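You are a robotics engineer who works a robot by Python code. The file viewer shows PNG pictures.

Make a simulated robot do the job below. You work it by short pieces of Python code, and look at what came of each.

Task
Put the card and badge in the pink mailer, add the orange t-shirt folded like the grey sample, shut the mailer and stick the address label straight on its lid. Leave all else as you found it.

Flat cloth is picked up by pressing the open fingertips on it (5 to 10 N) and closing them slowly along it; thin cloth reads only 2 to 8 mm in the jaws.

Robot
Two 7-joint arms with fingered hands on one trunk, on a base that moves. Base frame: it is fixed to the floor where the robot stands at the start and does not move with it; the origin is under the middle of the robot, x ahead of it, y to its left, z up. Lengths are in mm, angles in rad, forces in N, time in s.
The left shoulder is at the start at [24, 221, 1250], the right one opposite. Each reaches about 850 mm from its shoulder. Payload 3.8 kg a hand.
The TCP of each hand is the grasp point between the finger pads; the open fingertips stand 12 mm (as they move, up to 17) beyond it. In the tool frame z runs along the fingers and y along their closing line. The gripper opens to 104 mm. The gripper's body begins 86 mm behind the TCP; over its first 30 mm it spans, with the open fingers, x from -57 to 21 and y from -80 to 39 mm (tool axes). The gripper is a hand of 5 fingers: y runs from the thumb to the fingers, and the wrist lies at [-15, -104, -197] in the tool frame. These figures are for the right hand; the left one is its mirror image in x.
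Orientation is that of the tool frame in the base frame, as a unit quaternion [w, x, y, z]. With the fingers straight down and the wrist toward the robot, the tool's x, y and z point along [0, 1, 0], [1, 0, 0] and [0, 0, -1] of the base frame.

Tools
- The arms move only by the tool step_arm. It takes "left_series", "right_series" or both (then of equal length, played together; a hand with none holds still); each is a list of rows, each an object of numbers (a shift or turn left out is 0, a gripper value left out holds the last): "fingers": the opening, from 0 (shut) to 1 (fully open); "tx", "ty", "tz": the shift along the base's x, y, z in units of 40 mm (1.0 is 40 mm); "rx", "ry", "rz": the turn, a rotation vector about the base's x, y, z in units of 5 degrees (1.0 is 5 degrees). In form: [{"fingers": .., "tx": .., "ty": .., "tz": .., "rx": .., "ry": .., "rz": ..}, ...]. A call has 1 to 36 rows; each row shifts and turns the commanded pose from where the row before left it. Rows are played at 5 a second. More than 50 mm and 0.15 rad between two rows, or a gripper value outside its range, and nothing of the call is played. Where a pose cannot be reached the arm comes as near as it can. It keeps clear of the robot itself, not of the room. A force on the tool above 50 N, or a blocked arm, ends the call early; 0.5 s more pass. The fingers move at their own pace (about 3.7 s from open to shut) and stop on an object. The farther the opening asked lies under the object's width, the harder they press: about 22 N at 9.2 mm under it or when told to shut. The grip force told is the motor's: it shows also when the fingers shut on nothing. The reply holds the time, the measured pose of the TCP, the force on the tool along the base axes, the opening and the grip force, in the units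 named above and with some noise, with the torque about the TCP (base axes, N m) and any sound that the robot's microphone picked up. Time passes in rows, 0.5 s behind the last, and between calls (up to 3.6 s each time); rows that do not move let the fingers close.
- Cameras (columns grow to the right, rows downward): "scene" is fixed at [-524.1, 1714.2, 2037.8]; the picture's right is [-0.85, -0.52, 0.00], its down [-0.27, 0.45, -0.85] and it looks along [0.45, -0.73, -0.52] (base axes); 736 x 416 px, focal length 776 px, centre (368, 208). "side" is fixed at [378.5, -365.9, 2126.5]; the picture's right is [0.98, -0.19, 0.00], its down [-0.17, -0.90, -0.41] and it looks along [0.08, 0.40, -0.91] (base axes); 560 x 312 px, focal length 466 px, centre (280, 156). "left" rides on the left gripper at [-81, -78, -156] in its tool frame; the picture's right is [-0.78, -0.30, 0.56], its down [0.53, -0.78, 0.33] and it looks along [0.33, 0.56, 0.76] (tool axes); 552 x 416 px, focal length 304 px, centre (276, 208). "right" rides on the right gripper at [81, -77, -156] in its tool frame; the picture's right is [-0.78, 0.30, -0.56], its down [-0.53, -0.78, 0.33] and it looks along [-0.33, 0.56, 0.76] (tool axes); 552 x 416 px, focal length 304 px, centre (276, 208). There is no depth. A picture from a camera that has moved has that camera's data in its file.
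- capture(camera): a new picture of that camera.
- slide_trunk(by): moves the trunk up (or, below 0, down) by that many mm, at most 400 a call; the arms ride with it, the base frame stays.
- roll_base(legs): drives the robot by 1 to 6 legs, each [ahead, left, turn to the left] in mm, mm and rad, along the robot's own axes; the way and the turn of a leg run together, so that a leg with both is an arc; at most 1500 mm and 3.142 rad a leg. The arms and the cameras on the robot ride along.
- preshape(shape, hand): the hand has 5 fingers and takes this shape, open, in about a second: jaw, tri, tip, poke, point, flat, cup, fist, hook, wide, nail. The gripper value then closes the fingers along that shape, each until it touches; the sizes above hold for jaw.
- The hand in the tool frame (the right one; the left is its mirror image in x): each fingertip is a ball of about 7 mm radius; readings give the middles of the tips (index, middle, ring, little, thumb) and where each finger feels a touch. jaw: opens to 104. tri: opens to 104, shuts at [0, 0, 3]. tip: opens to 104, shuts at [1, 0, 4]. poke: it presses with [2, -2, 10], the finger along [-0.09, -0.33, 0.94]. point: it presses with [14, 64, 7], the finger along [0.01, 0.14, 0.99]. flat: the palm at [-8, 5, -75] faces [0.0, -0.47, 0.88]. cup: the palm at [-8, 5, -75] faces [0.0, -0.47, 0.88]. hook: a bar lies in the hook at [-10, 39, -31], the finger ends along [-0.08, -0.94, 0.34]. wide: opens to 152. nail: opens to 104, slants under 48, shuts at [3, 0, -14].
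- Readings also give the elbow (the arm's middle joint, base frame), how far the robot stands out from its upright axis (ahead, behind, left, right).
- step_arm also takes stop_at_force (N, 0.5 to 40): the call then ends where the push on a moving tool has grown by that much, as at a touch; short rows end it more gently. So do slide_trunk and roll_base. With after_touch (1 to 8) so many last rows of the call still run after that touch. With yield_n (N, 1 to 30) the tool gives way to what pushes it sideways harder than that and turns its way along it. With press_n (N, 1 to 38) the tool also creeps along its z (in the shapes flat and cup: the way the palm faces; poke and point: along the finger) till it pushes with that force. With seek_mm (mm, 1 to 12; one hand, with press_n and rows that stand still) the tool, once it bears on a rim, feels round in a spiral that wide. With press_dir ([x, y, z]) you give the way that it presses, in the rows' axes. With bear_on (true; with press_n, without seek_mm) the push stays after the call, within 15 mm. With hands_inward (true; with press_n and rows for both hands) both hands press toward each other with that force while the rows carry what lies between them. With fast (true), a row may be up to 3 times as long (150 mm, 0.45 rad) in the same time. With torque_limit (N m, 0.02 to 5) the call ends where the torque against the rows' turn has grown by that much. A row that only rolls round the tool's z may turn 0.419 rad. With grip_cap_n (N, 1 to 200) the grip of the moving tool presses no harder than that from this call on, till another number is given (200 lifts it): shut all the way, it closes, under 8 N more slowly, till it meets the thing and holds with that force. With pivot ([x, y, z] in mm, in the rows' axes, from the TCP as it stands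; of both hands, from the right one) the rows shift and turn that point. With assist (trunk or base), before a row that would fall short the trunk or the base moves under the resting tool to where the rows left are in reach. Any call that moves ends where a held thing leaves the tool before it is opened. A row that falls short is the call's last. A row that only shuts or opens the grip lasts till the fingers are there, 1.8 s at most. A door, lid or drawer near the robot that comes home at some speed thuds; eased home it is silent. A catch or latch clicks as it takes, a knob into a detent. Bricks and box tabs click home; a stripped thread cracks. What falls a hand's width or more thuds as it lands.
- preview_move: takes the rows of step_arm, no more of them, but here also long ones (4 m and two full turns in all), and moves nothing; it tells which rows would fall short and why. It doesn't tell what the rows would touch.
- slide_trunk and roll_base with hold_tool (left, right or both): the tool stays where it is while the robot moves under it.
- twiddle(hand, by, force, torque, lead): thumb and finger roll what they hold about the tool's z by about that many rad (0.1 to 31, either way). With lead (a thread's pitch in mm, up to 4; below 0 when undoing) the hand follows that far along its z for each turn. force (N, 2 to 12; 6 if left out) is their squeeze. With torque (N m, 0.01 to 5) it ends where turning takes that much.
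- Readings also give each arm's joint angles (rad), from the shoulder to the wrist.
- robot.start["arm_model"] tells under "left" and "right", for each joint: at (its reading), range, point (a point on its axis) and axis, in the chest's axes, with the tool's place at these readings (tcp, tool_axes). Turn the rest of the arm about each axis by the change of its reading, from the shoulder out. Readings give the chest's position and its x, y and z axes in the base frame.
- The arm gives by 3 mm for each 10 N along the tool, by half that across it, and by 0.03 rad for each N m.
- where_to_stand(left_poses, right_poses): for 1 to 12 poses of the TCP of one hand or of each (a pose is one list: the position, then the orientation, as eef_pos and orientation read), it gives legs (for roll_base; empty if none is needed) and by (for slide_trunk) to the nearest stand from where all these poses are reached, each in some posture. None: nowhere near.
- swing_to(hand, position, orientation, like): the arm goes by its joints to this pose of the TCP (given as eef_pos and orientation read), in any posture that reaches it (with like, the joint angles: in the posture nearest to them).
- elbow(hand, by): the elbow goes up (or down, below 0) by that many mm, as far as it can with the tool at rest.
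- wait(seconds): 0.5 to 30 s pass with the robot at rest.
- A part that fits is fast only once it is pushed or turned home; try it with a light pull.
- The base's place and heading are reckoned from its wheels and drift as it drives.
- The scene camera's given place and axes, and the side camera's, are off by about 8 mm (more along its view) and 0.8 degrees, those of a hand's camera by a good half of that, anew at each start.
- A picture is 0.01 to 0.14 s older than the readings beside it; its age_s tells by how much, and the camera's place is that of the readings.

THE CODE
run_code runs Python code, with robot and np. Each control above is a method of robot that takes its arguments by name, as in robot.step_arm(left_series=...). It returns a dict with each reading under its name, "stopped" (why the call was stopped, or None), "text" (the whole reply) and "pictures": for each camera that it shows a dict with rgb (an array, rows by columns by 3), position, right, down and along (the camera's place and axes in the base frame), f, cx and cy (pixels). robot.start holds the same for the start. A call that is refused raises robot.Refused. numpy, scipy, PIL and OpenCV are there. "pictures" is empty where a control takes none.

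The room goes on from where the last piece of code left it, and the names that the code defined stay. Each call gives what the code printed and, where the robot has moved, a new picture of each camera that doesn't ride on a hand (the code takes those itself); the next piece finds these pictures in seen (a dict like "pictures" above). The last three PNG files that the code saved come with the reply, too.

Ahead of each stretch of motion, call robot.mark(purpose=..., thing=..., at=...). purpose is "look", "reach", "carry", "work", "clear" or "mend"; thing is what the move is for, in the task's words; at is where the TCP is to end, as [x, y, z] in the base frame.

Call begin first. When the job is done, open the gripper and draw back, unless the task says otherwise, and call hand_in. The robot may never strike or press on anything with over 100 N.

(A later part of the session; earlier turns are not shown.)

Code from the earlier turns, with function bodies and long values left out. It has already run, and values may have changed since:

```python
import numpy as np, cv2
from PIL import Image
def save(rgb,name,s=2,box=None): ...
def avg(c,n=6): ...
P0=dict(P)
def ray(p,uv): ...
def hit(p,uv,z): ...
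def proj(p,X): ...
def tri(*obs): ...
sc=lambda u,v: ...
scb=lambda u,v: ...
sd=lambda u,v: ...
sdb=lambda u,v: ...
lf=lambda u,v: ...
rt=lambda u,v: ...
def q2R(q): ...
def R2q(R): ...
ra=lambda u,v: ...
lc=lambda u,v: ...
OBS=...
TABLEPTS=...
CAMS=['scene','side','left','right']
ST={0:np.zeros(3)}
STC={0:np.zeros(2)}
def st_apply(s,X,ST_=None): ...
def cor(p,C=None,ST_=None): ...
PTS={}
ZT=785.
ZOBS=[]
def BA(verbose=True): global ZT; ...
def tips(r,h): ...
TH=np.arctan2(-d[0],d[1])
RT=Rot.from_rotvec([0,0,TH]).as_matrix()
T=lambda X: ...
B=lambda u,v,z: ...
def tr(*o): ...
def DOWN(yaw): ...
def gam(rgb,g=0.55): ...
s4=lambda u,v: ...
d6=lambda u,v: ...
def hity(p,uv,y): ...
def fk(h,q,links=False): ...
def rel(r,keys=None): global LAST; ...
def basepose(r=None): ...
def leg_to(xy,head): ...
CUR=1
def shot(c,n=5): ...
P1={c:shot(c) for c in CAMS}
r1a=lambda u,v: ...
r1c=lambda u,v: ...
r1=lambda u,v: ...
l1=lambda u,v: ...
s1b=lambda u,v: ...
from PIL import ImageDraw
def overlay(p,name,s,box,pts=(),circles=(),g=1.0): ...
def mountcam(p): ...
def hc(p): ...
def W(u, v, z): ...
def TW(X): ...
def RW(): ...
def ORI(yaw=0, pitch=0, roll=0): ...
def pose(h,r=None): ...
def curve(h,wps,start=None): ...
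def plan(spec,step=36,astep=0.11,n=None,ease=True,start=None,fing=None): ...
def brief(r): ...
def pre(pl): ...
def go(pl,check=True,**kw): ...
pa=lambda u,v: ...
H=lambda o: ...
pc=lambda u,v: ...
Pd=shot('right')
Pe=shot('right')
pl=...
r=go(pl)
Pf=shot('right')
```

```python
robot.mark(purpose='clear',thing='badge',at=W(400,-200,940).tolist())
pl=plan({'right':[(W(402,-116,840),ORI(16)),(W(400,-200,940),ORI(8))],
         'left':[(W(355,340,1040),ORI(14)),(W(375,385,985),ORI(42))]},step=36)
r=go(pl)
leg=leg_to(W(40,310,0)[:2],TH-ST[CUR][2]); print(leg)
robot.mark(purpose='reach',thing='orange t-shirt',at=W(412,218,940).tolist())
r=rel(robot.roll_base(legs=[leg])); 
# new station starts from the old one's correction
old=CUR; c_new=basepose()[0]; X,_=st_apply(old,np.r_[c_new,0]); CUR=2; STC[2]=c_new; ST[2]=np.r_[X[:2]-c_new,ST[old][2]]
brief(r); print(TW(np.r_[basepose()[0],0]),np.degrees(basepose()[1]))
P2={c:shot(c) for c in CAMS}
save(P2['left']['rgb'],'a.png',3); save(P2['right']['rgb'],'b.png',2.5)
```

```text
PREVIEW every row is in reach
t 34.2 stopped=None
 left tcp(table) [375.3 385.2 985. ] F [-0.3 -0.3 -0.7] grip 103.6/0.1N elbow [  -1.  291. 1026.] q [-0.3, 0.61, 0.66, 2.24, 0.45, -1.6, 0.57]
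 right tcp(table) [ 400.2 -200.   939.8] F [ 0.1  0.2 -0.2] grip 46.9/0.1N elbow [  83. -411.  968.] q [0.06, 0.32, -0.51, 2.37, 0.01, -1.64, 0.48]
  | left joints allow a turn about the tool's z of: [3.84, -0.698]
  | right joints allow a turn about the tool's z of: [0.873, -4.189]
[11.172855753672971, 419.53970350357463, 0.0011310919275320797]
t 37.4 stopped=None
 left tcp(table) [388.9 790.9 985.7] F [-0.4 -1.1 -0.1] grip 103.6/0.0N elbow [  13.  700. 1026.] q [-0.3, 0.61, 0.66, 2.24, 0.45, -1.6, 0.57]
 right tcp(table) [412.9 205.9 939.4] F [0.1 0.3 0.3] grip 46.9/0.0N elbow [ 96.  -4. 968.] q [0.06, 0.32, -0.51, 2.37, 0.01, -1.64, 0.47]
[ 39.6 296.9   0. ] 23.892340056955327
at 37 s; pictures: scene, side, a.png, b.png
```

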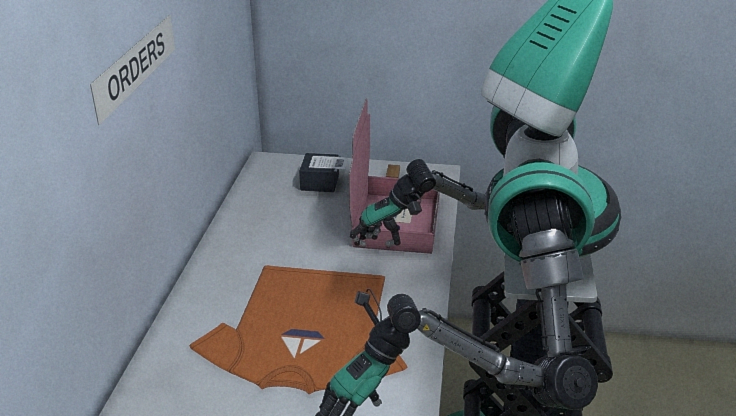

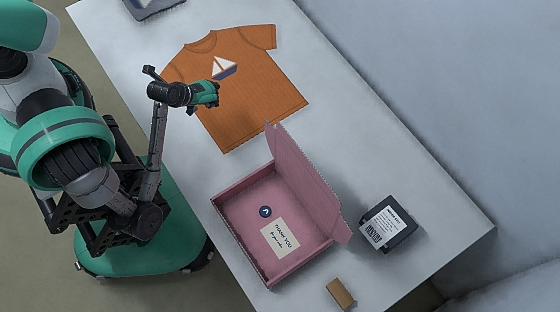

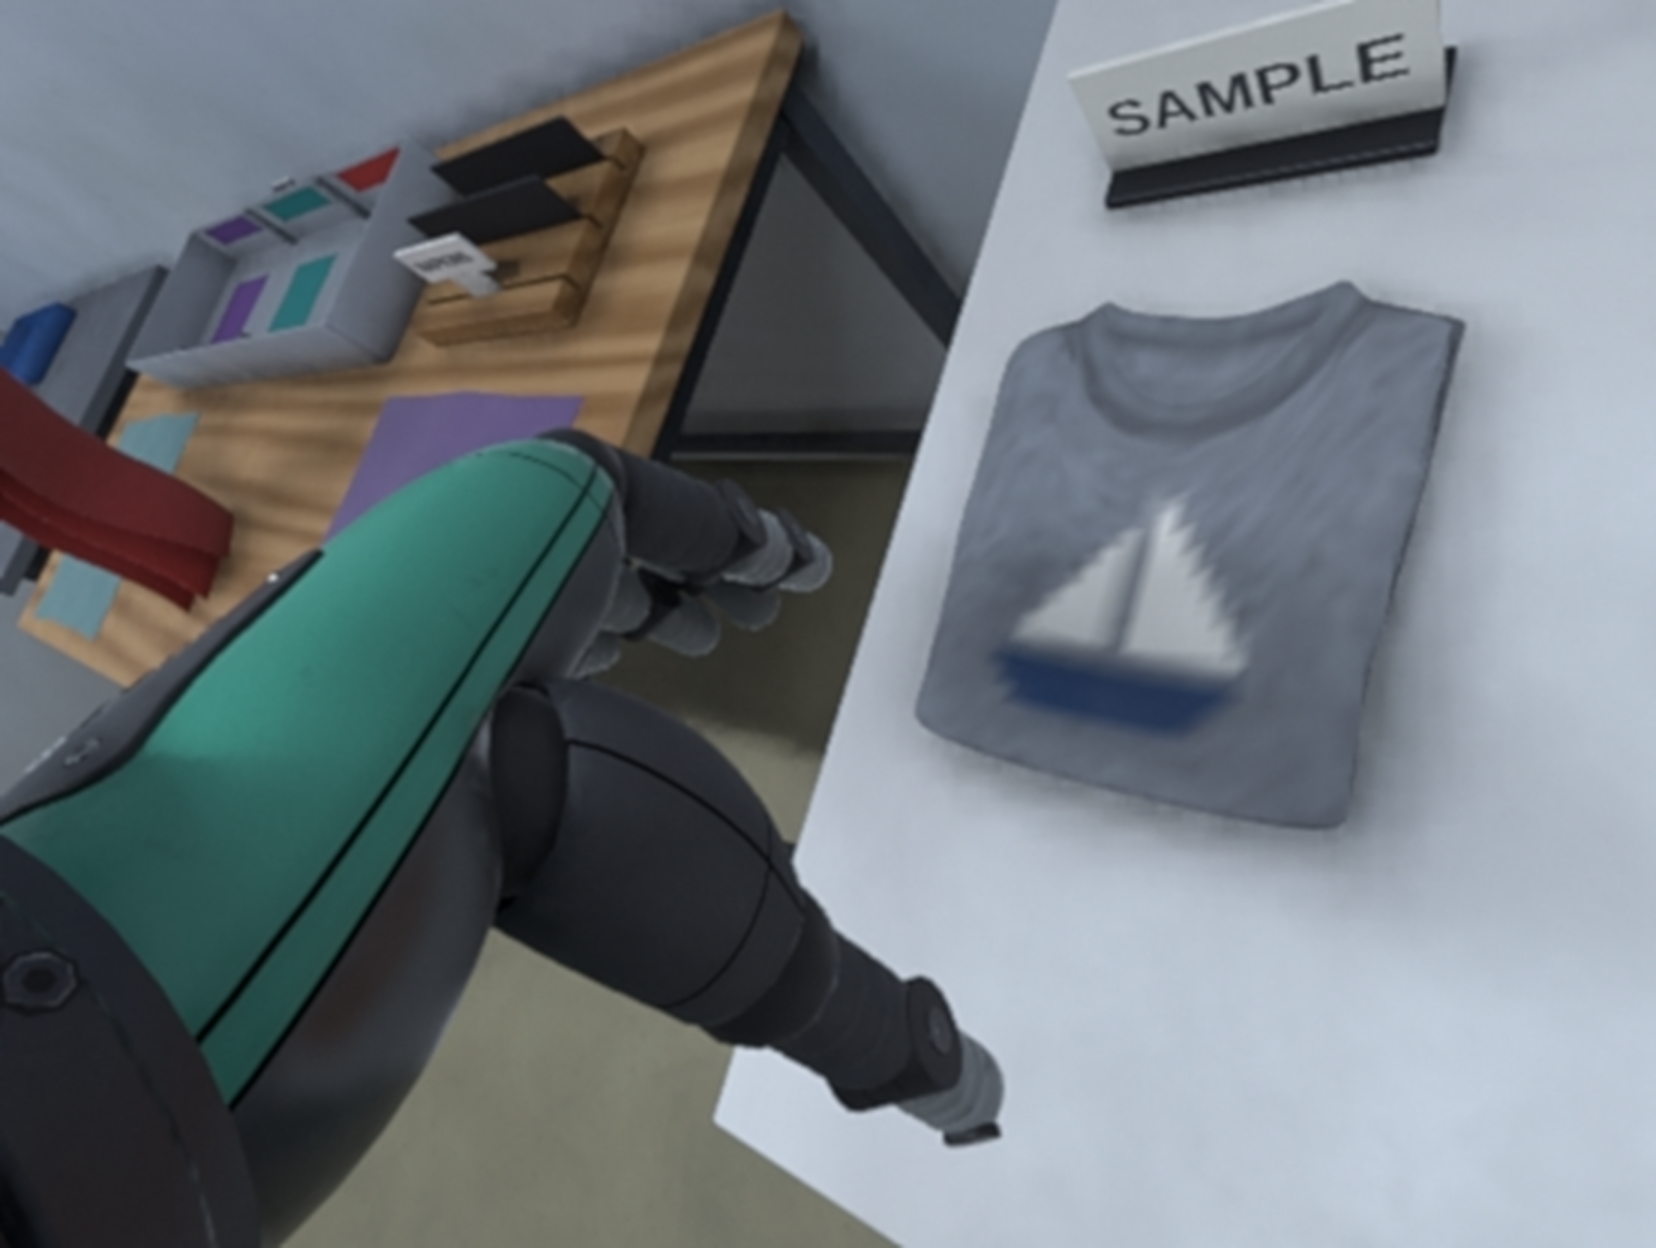

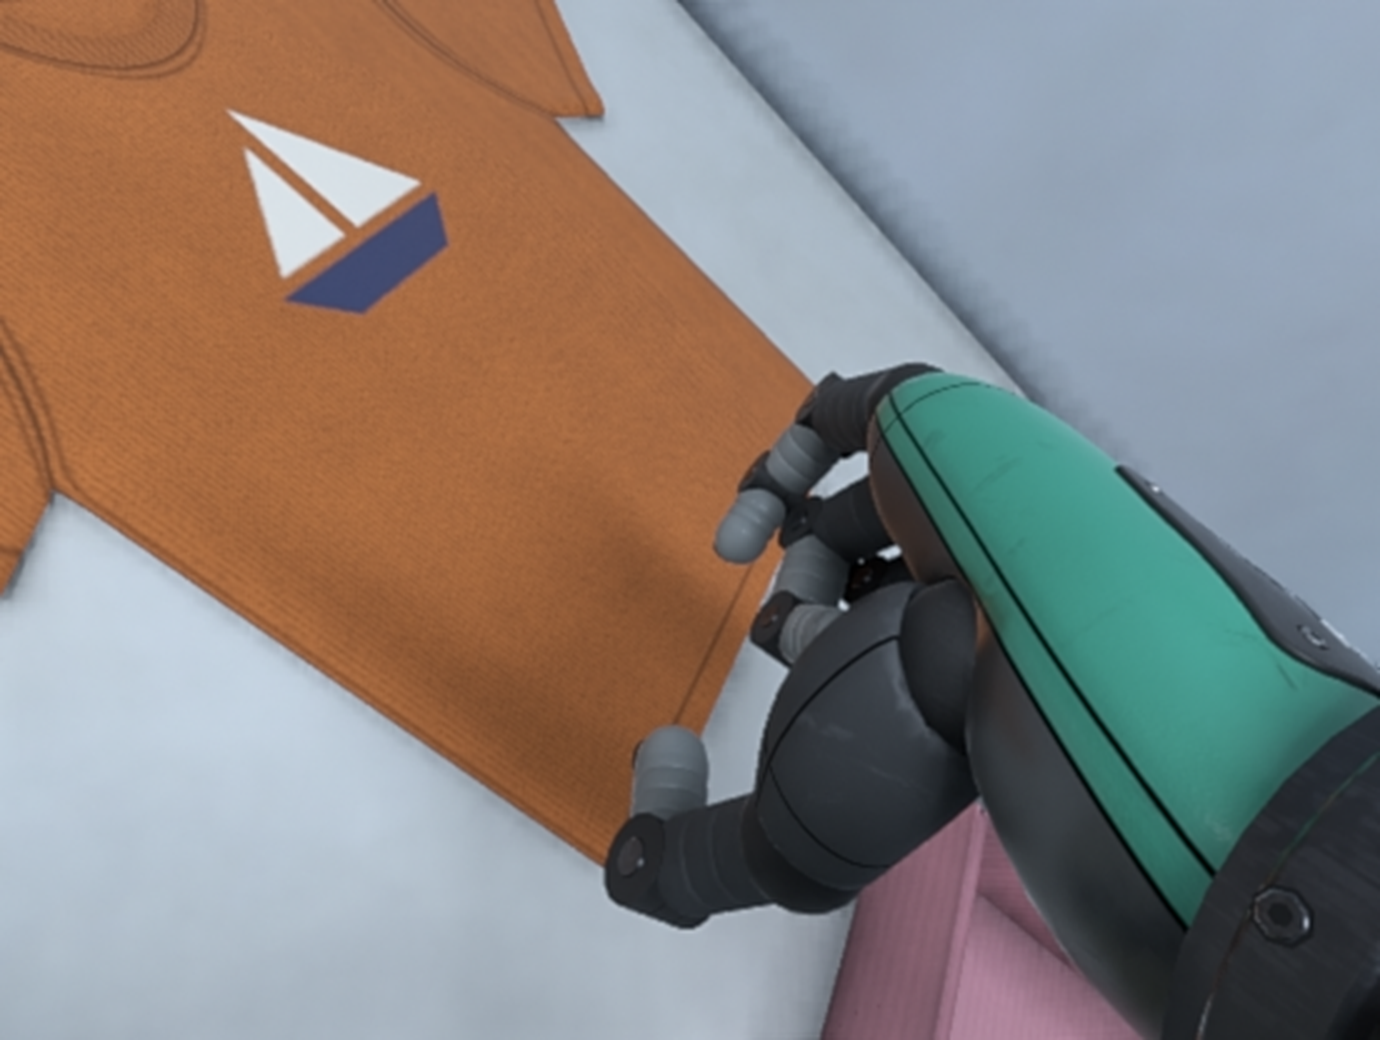

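```python
r2=lambda u,v:(P2['right'],(u/2.5,v/2.5))
l2=lambda u,v:(P2['left'],(u/3,v/3))
OBS['pitN'].append(r2(53,492)); OBS['pitF'].append(r2(555,119)); OBS['slvFl'].append(r2(604,116))
OBS['hull1'].append(r2(448,244)); OBS['hull2'].append(r2(436,191)); OBS['hull3'].append(r2(363,314))
OBS['tNL']=[l2(713,1120),(P0['side'],(50+120/8,67/8))]; TABLEPTS['tNL']=0
OBS['mast']=[r2(226,108),l1(672,549),sc(716,975),(P1['side'],(648/3,167/3))]; TABLEPTS['mast']=2
ZOBS.append((778.5,1.5))
BA(False)
for n in ('hemN','hemF','pitN','pitF','slvNl','slvNt','slvFl','slvFt','hull1','hull2','hull3','mast','tNL'): print(n,T(PTS[n]))
cl=cor(P2['left'])
for z in(ZT+10,ZT+18):
    A=[T(hit(cl,(u/3,v/3),z)) for u,v in((917,722),(1343,828),(1466,322),(1015,343),(1108,302),(1349,281),(1172,497),(1185,735),(1010,700))]
    print(z,np.array(A)); print('w near',np.linalg.norm(A[0]-A[1]),'w far',np.linalg.norm(A[2]-A[3]),'len R',np.linalg.norm(A[1]-A[2]),'len L',np.linalg.norm(A[0]-A[3]))
def topview(p,u0,u1,v0,v1,z,s=2.0,g=1.0):
    q=cor(p); uu,vv=np.meshgrid(np.arange(u1,u0,-1/s),np.arange(v1,v0,-1/s),indexing='ij')
    X=np.stack([uu,vv,np.full_like(uu,z)],-1)@RT.T-q['position']; zz=X@q['along']
    mx=(q['cx']+q['f']*(X@q['right'])/zz-0.5).astype(np.float32); my=(q['cy']+q['f']*(X@q['down'])/zz-0.5).astype(np.float32); mx[zz<0]=-9
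    im=Image.fromarray(cv2.remap(gam(p['rgb'],g),mx,my,cv2.INTER_CUBIC)); d=ImageDraw.Draw(im)
    for u in range(int(np.ceil(u0/50)*50),int(u1),50):
        d.text((2,(u1-u)*s-5),str(u),fill='yellow')
        for v in range(int(np.ceil(v0/50)*50),int(v1),50):
            x,y=(v1-v)*s,(u1-u)*s; d.line([x-3,y,x+3,y],fill='cyan'); d.line([x,y-3,x,y+3],fill='cyan')
    for v in range(int(np.ceil(v0/50)*50),int(v1),50): d.text(((v1-v)*s-8,2),str(v),fill='yellow')
    return im
topview(P2['left'],370,700,680,980,ZT+15,3.5).save('a.png')
topview(P1['side'],260,880,40,620,ZT+2,2).save('b.png')
save(gam(P2['side']['rgb'],0.7),'c.png',14,box=(112,0,200,32))
```

```text
scene [-0.5  3.9 10.7] [-0.18, -0.19, -0.1]
side [ 1.1  1.  -0.4] [0.3, 0.02, -0.23]
left [0.6 4.3 2.9] [0.01, -0.24, -0.04]
right [1.1 0.4 0.1] [-0.0, 0.39, 0.1]
ZT 779.3547821849655 {0: (array([0., 0.]), np.float64(0.0)), 1: (array([ 2. , -2.2]), np.float64(-0.47)), 2: (array([2.5, 0.4]), np.float64(0.04))}
hemN [400.5 114.4 781.1]
hemF [731.5 113.6 781.6]
pitN [398.8 376.  781.1]
pitF [733.8 376.8 780.9]
slvNl [363.  361.9 781.6]
slvNt [308.2 454.2 781.7]
slvFl [772.3 361.  781.5]
slvFt [827.8 453.6 781.3]
hull1 [600.6 359.6 781.6]
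hull2 [621.9 383.  781.2]
hull3 [535.6 359.4 781.7]
mast [571.5 460.8 781.5]
tNL [226.3 955.  779.4]
789.3547821849655 [[423.  905.6 789.4]
 [420.8 733.9 789.4]
 [613.3 727.8 789.4]
 [618.7 914.2 789.4]
 [637.4 870.9 789.4]
 [636.1 769.9 789.4]
 [538.6 818.  789.4]
 [441.2 790.5 789.4]
 [441.3 864.1 789.4]]
w near 171.63949821278857 w far 186.48053713179755 len R 192.61404080012895 len L 195.8808806061911
797.3547821849655 [[421.9 900.5 797.4]
 [419.8 732.8 797.4]
 [607.9 726.8 797.4]
 [613.1 908.9 797.4]
 [631.4 866.6 797.4]
 [630.1 768.  797.4]
 [534.9 814.9 797.4]
 [439.7 788.1 797.4]
 [439.8 860.  797.4]]
w near 167.70476834287834 w far 182.20558557781584 len R 188.1984824490972 len L 191.39043196301247
at 37 s; pictures: a.png, b.png, c.png
```

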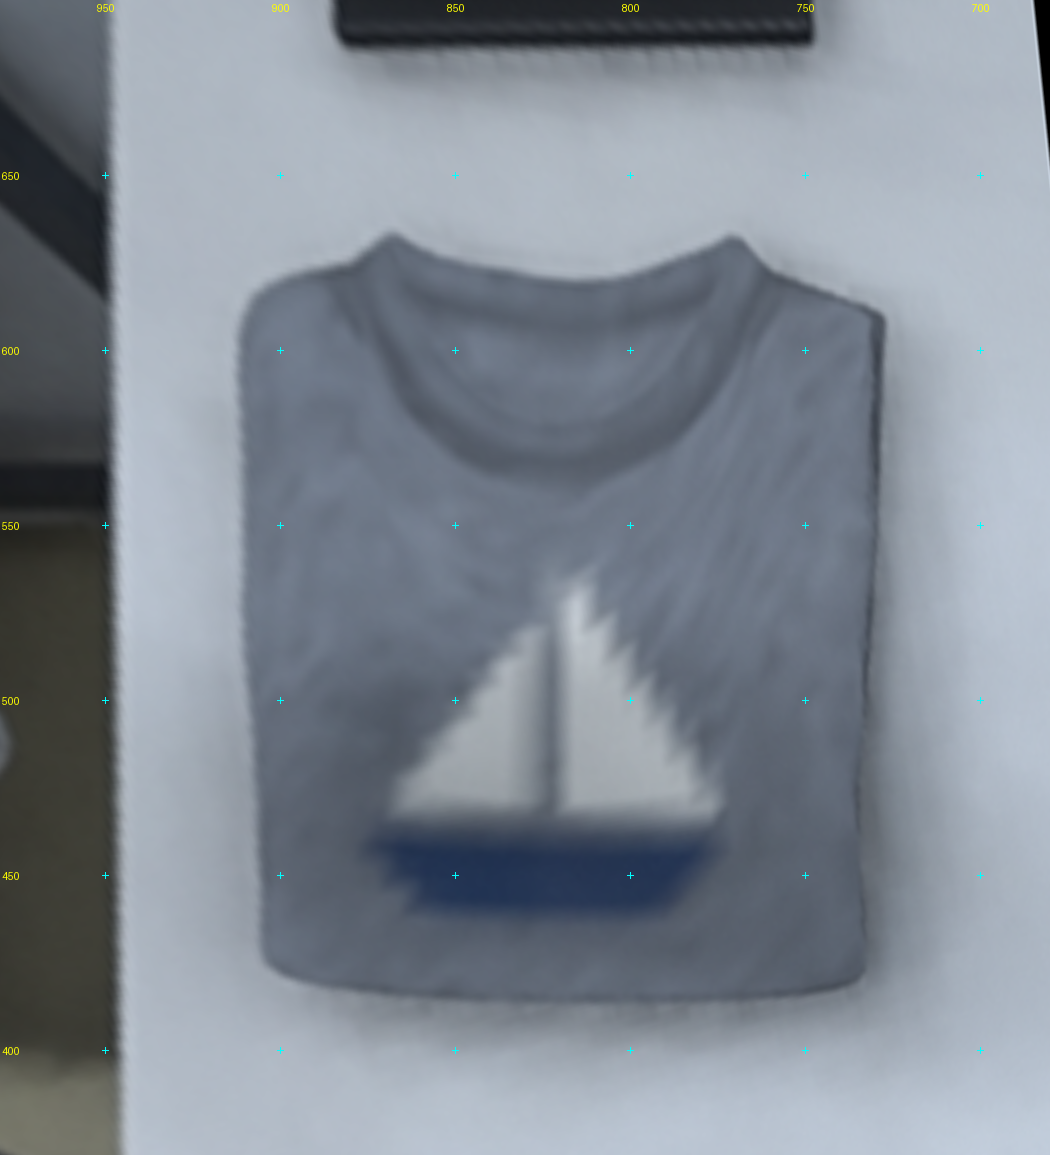

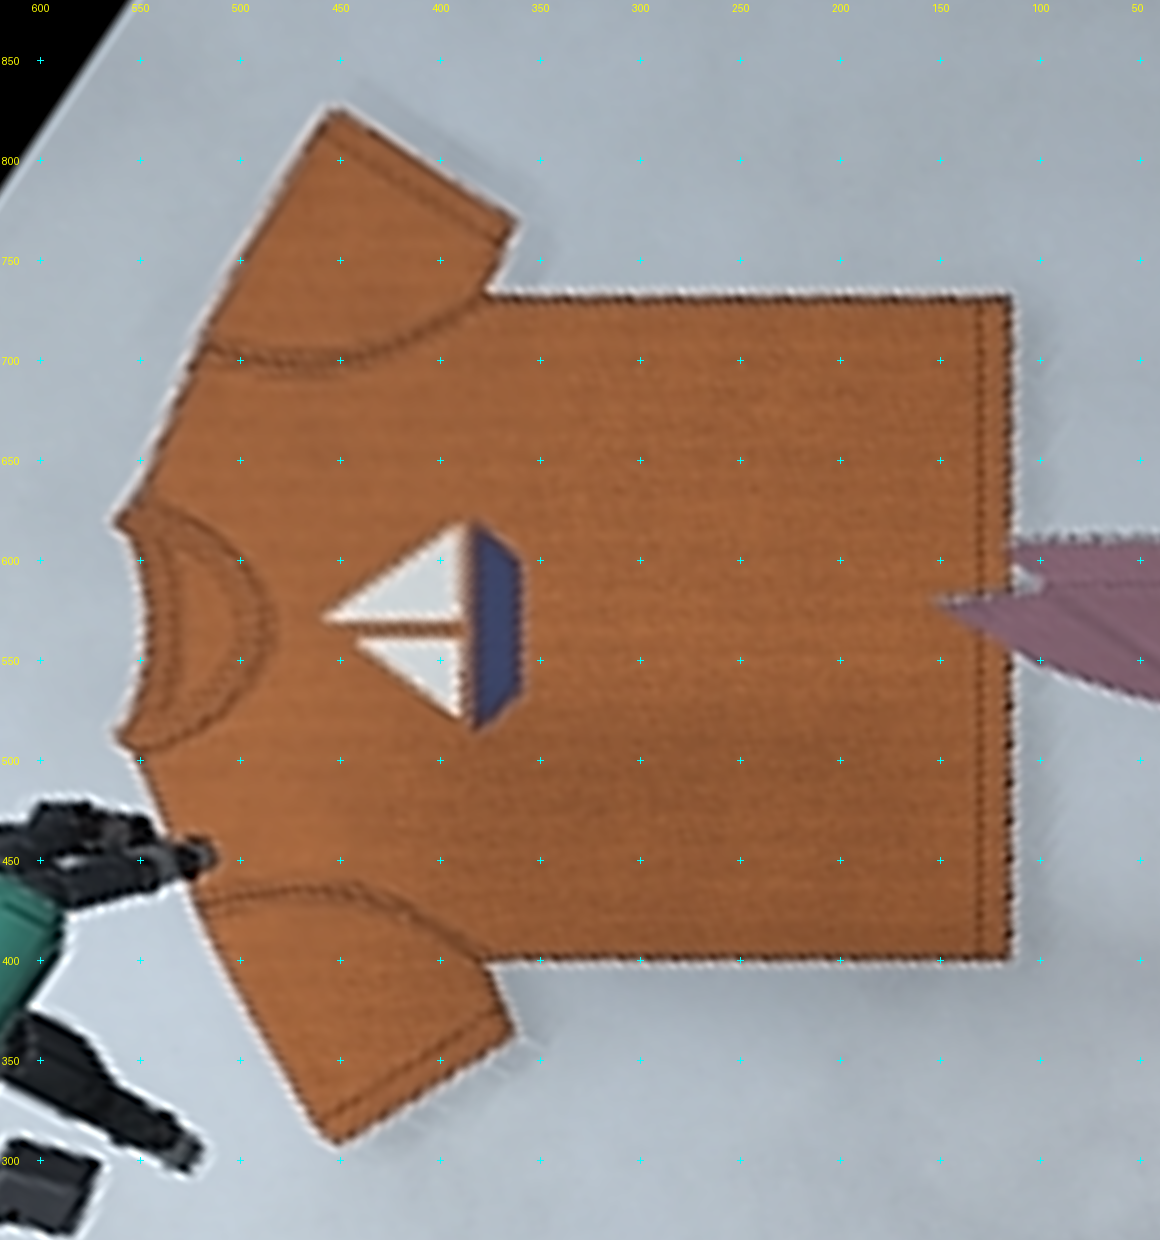

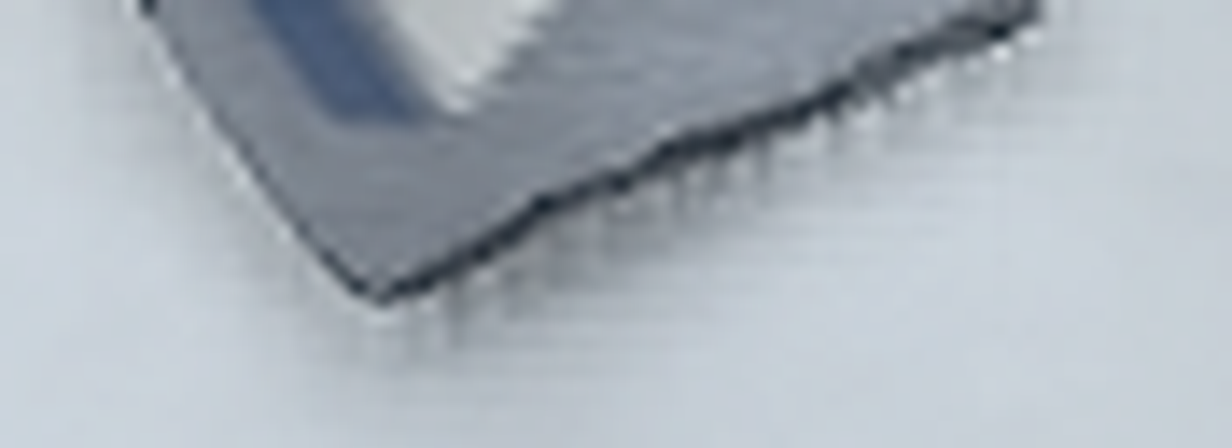

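```python
robot.mark(purpose='reach',thing='orange t-shirt',at=W(477,138,793).tolist())
pl=plan({'left':[(W(450,580,900),ORI(12)),(W(477,506,815),ORI(0))],'right':[(W(455,160,875),ORI(3)),(W(477,138,815),ORI(0))]},step=34,fing={'left':[(0,50/104)],'right':[(0,50/104)]})
if pre(pl):
    rel(robot.preshape(shape='jaw',hand='right'))
    r=go(pl,grip_cap_n=200); print(r['left_fingertips'],r['right_fingertips'])
    Pl=shot('left');Pr=shot('right'); save(Pl['rgb'],'a.png',2.5); save(Pr['rgb'],'b.png',2.5)
```

```text
PREVIEW every row is in reach
PREVIEW every row is in reach
t 41.7 stopped=None
 left tcp(table) [476.9 506.4 814.4] F [-0.1 -0.5 -0.3] grip 50.0/0.1N elbow [ 70. 651. 987.] q [-0.04, 0.5, -0.3, 1.99, 0.16, -1.14, 0.49]
 right tcp(table) [477.4 138.7 815.1] F [ 0.5 -0.  -0.2] grip 49.7/0.1N elbow [ 80. -17. 972.] q [-0.01, 0.37, -0.36, 1.98, 0.03, -1.21, 0.5]
  | left joints allow a turn about the tool's z of: [3.665, -1.92]
  | right joints allow a turn about the tool's z of: [1.396, -3.84]
[[-6.3, 32.3, 3.5], [10.9, 32.3, 4.1], [27.7, 33.3, 0.3], [43.0, 35.1, -11.8], [0.3, -32.6, 2.6]] [[5.5, 32.3, 4.7], [-10.2, 31.5, 4.5], [-26.8, 33.3, 1.1], [-41.4, 34.4, -12.1], [0.2, -33.2, 3.3]]
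at 42 s; pictures: scene, side, a.png, b.png
```

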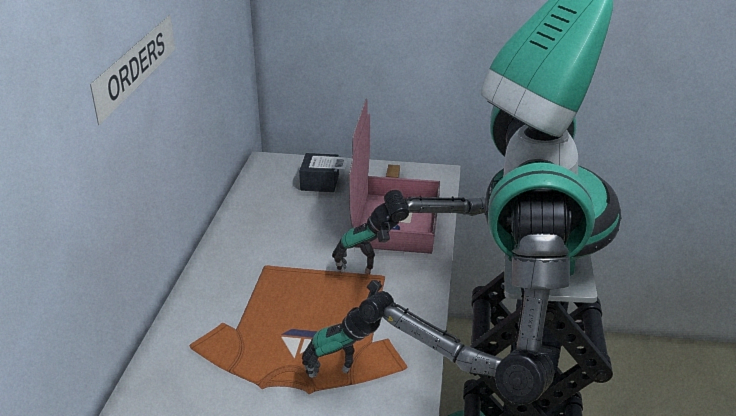

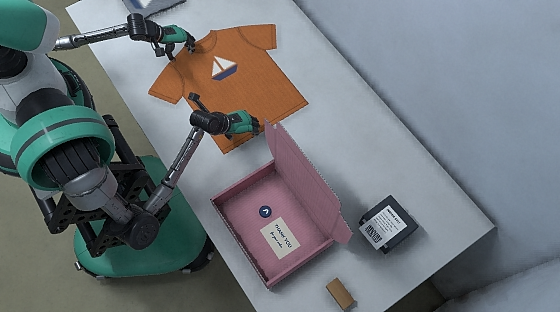

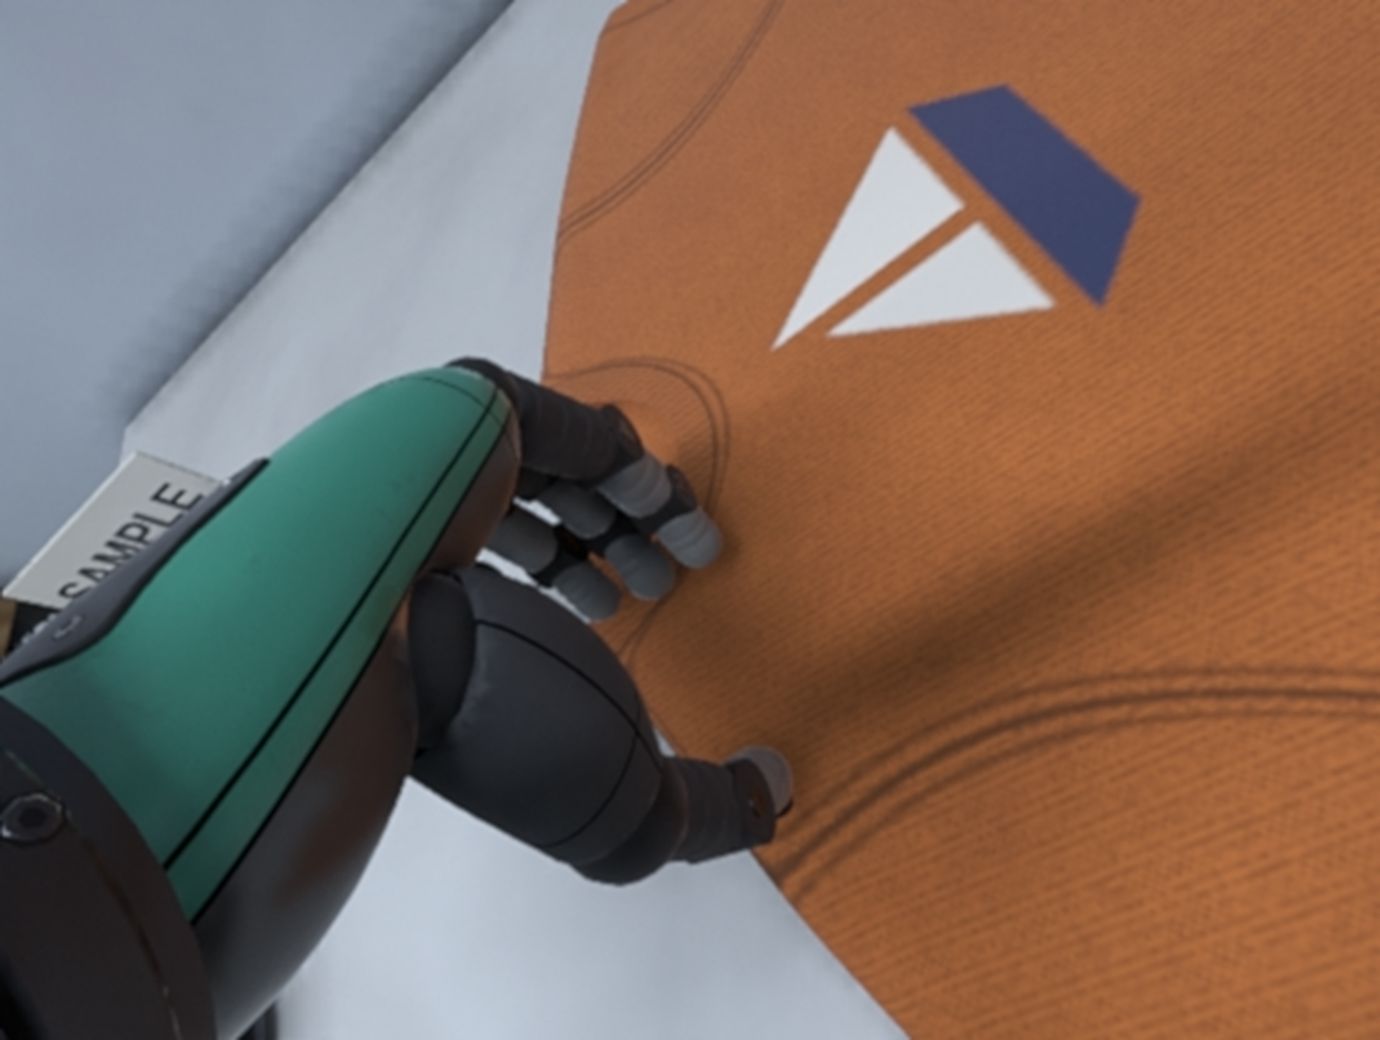

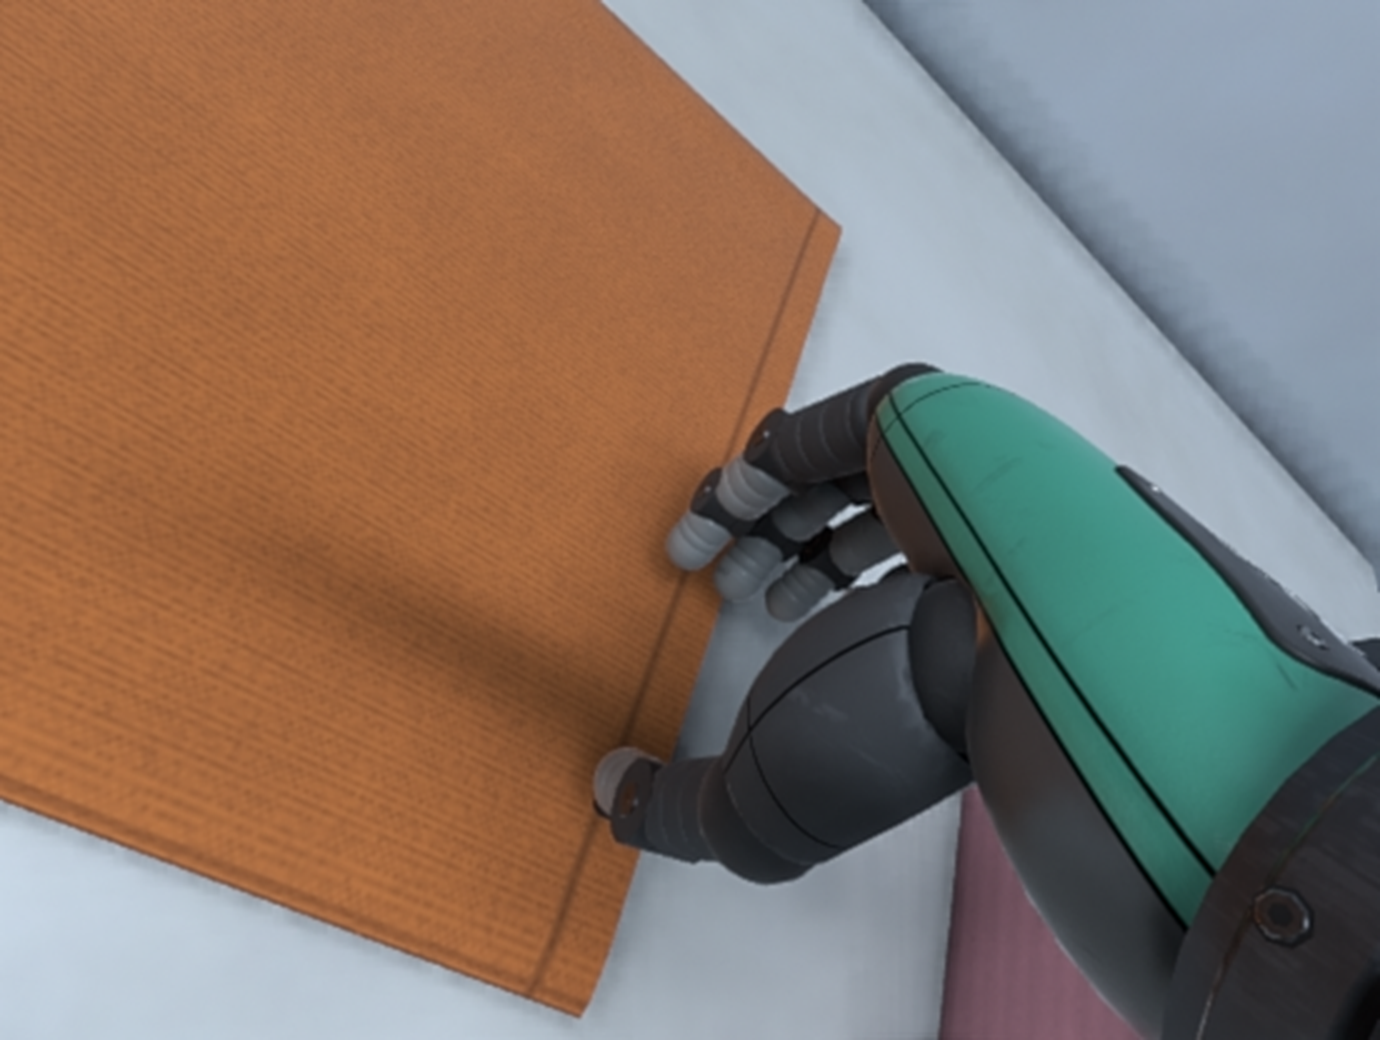

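```python
def hp(p,u,v,z,s=2.5): return TW(hit(hc(p),(u/s,v/s),z))
for z in(780,783):
    print('R: hem near',hp(Pr,581,1018,z),'hem far',hp(Pr,841,229,z),'edge',hp(Pr,0,800,z))
    print('L: mast',hp(Pl,771,350,z),'hull1',hp(Pl,1006,85,z),'hull2',hp(Pl,908,108,z),'hull3',hp(Pl,1141,198,z),'shoulder',hp(Pl,660,735,z),hp(Pl,755,852,z),hp(Pl,905,1035,z))
print(TW(tri(H((Pl,(771/2.5,350/2.5))),H(l1(672,549)))[0]))
```

```text
R: hem near [399.5 113.5 780. ] hem far [729.4 114.8 780. ] edge [398.6 240.7 780. ]
L: mast [578.3 463.3 780. ] hull1 [609.4 358.4 780. ] hull2 [630.7 382.9 780. ] hull3 [542.2 357.4 780. ] shoulder [477.8 548.2 780. ] [436.  529.9 780. ] [388.4 508.7 780. ]
R: hem near [399.5 115.1 783. ] hem far [724.2 116.4 783. ] edge [398.7 240.3 783. ]
L: mast [575.5 462.7 783. ] hull1 [606.1 359.5 783. ] hull2 [627.1 383.6 783. ] hull3 [539.9 358.5 783. ] shoulder [476.5 546.3 783. ] [435.4 528.3 783. ] [388.5 507.4 783. ]
[556.7 459.1 802.8]
at 42 s; pictures: none, as the robot has not moved
```

```python
go(plan({'left':[(W(480,510,795),ORI(0))],'right':[(W(477,138,794),ORI(0))]},step=12))
r=go({'left_series':[{}]*6,'right_series':[{}]*6},check=False,press_n=7)
```

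```text
PREVIEW every row is in reach
t 42.9 stopped=None
 left tcp(table) [480.  510.4 795.4] F [-0.5 -0.9  1.2] grip 50.0/0.1N elbow [ 70. 651. 987.] q [-0.04, 0.49, -0.3, 1.93, 0.16, -1.08, 0.48]
 right tcp(table) [477.  137.8 794. ] F [-0.3  0.1  0.2] grip 49.7/0.0N elbow [ 75. -16. 972.] q [-0.03, 0.36, -0.37, 1.93, 0.01, -1.14, 0.51]
  | left joints allow a turn about the tool's z of: [3.665, -1.92]
  | right joints allow a turn about the tool's z of: [1.396, -3.84]
t 44.6 stopped=None
 left tcp(table) [480.4 510.  795.3] F [-1.3 -0.6  6.9] grip 48.3/0.1N elbow [ 70. 650. 987.] q [-0.04, 0.49, -0.31, 1.92, 0.16, -1.08, 0.48]
 right tcp(table) [476.9 138.3 792.5] F [-0.4 -0.6  7.4] grip 48.6/0.0N elbow [ 75. -15. 971.] q [-0.02, 0.36, -0.37, 1.92, 0.01, -1.13, 0.51]
  | left_mean force: [-0.45, -0.96, 6.04]
  | right_mean force: [-0.09, -0.43, 5.87]
  | left joints allow a turn about the tool's z of: [3.665, -1.745]
  | right joints allow a turn about the tool's z of: [1.047, -3.84]
at 45 s; pictures: scene, side
```

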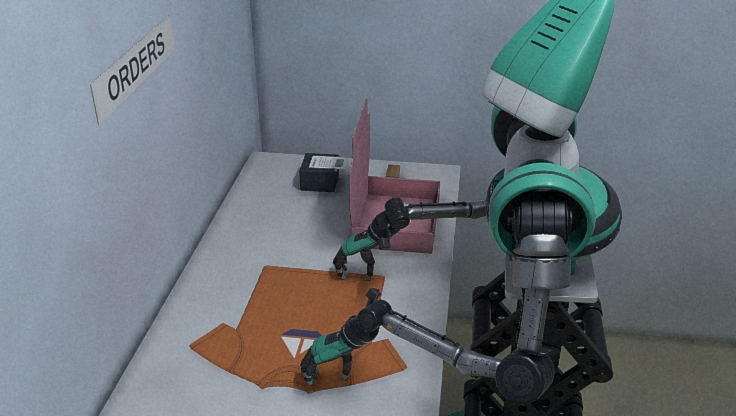

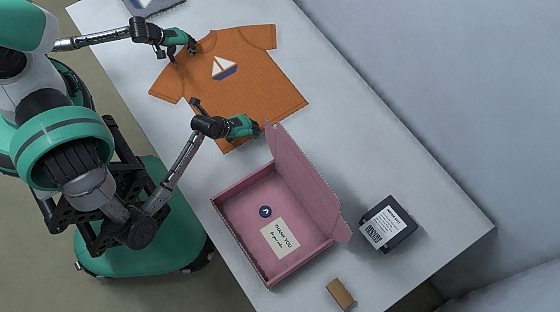

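```python
robot.mark(purpose='work',thing='orange t-shirt',at=W(477,138,793).tolist())
def closing(w0,n=10): return [{'fingers':float(max(0,w0*(1-(i+1)/n))/104)} for i in range(n)]+[{},{}]
r=go({'left_series':closing(49),'right_series':closing(49)},check=False,press_n=7); print(r['left_fingertips'],r['right_fingertips'])
Pl=shot('left');Pr=shot('right'); save(Pl['rgb'],'a.png',2.5); save(Pr['rgb'],'b.png',2.5); save(shot('scene')['rgb'],'c.png',5,box=(170,220,450,416))
```

```text
t 49.9 stopped=None
 left tcp(table) [480.4 510.9 794.6] F [0.8 0.4 8.3] grip 7.0/22.2N elbow [ 70. 650. 987.] q [-0.04, 0.49, -0.3, 1.92, 0.16, -1.07, 0.48]
 right tcp(table) [477.9 138.7 791.3] F [-0.1 -0.5  7.9] grip 7.3/21.9N elbow [ 73. -15. 971.] q [-0.03, 0.36, -0.37, 1.92, 0.0, -1.12, 0.51]
  | left_mean force: [0.74, 0.06, 6.87]
  | right_mean force: [0.55, 0.34, 6.8]
  | left joints allow a turn about the tool's z of: [3.665, -1.745]
  | right joints allow a turn about the tool's z of: [1.047, -3.665]
[[-5.8, 11.0, 4.1], [11.3, 10.5, 3.4], [28.3, 7.5, 0.6], [42.2, 8.3, -12.1], [-2.5, -4.4, 1.2]] [[7.5, 10.5, 3.1], [-9.8, 9.7, 3.1], [-26.9, 6.4, 0.2], [-42.6, 8.9, -13.0], [0.8, -3.5, 0.9]]
at 50 s; pictures: scene, side, a.png, b.png, c.png
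```

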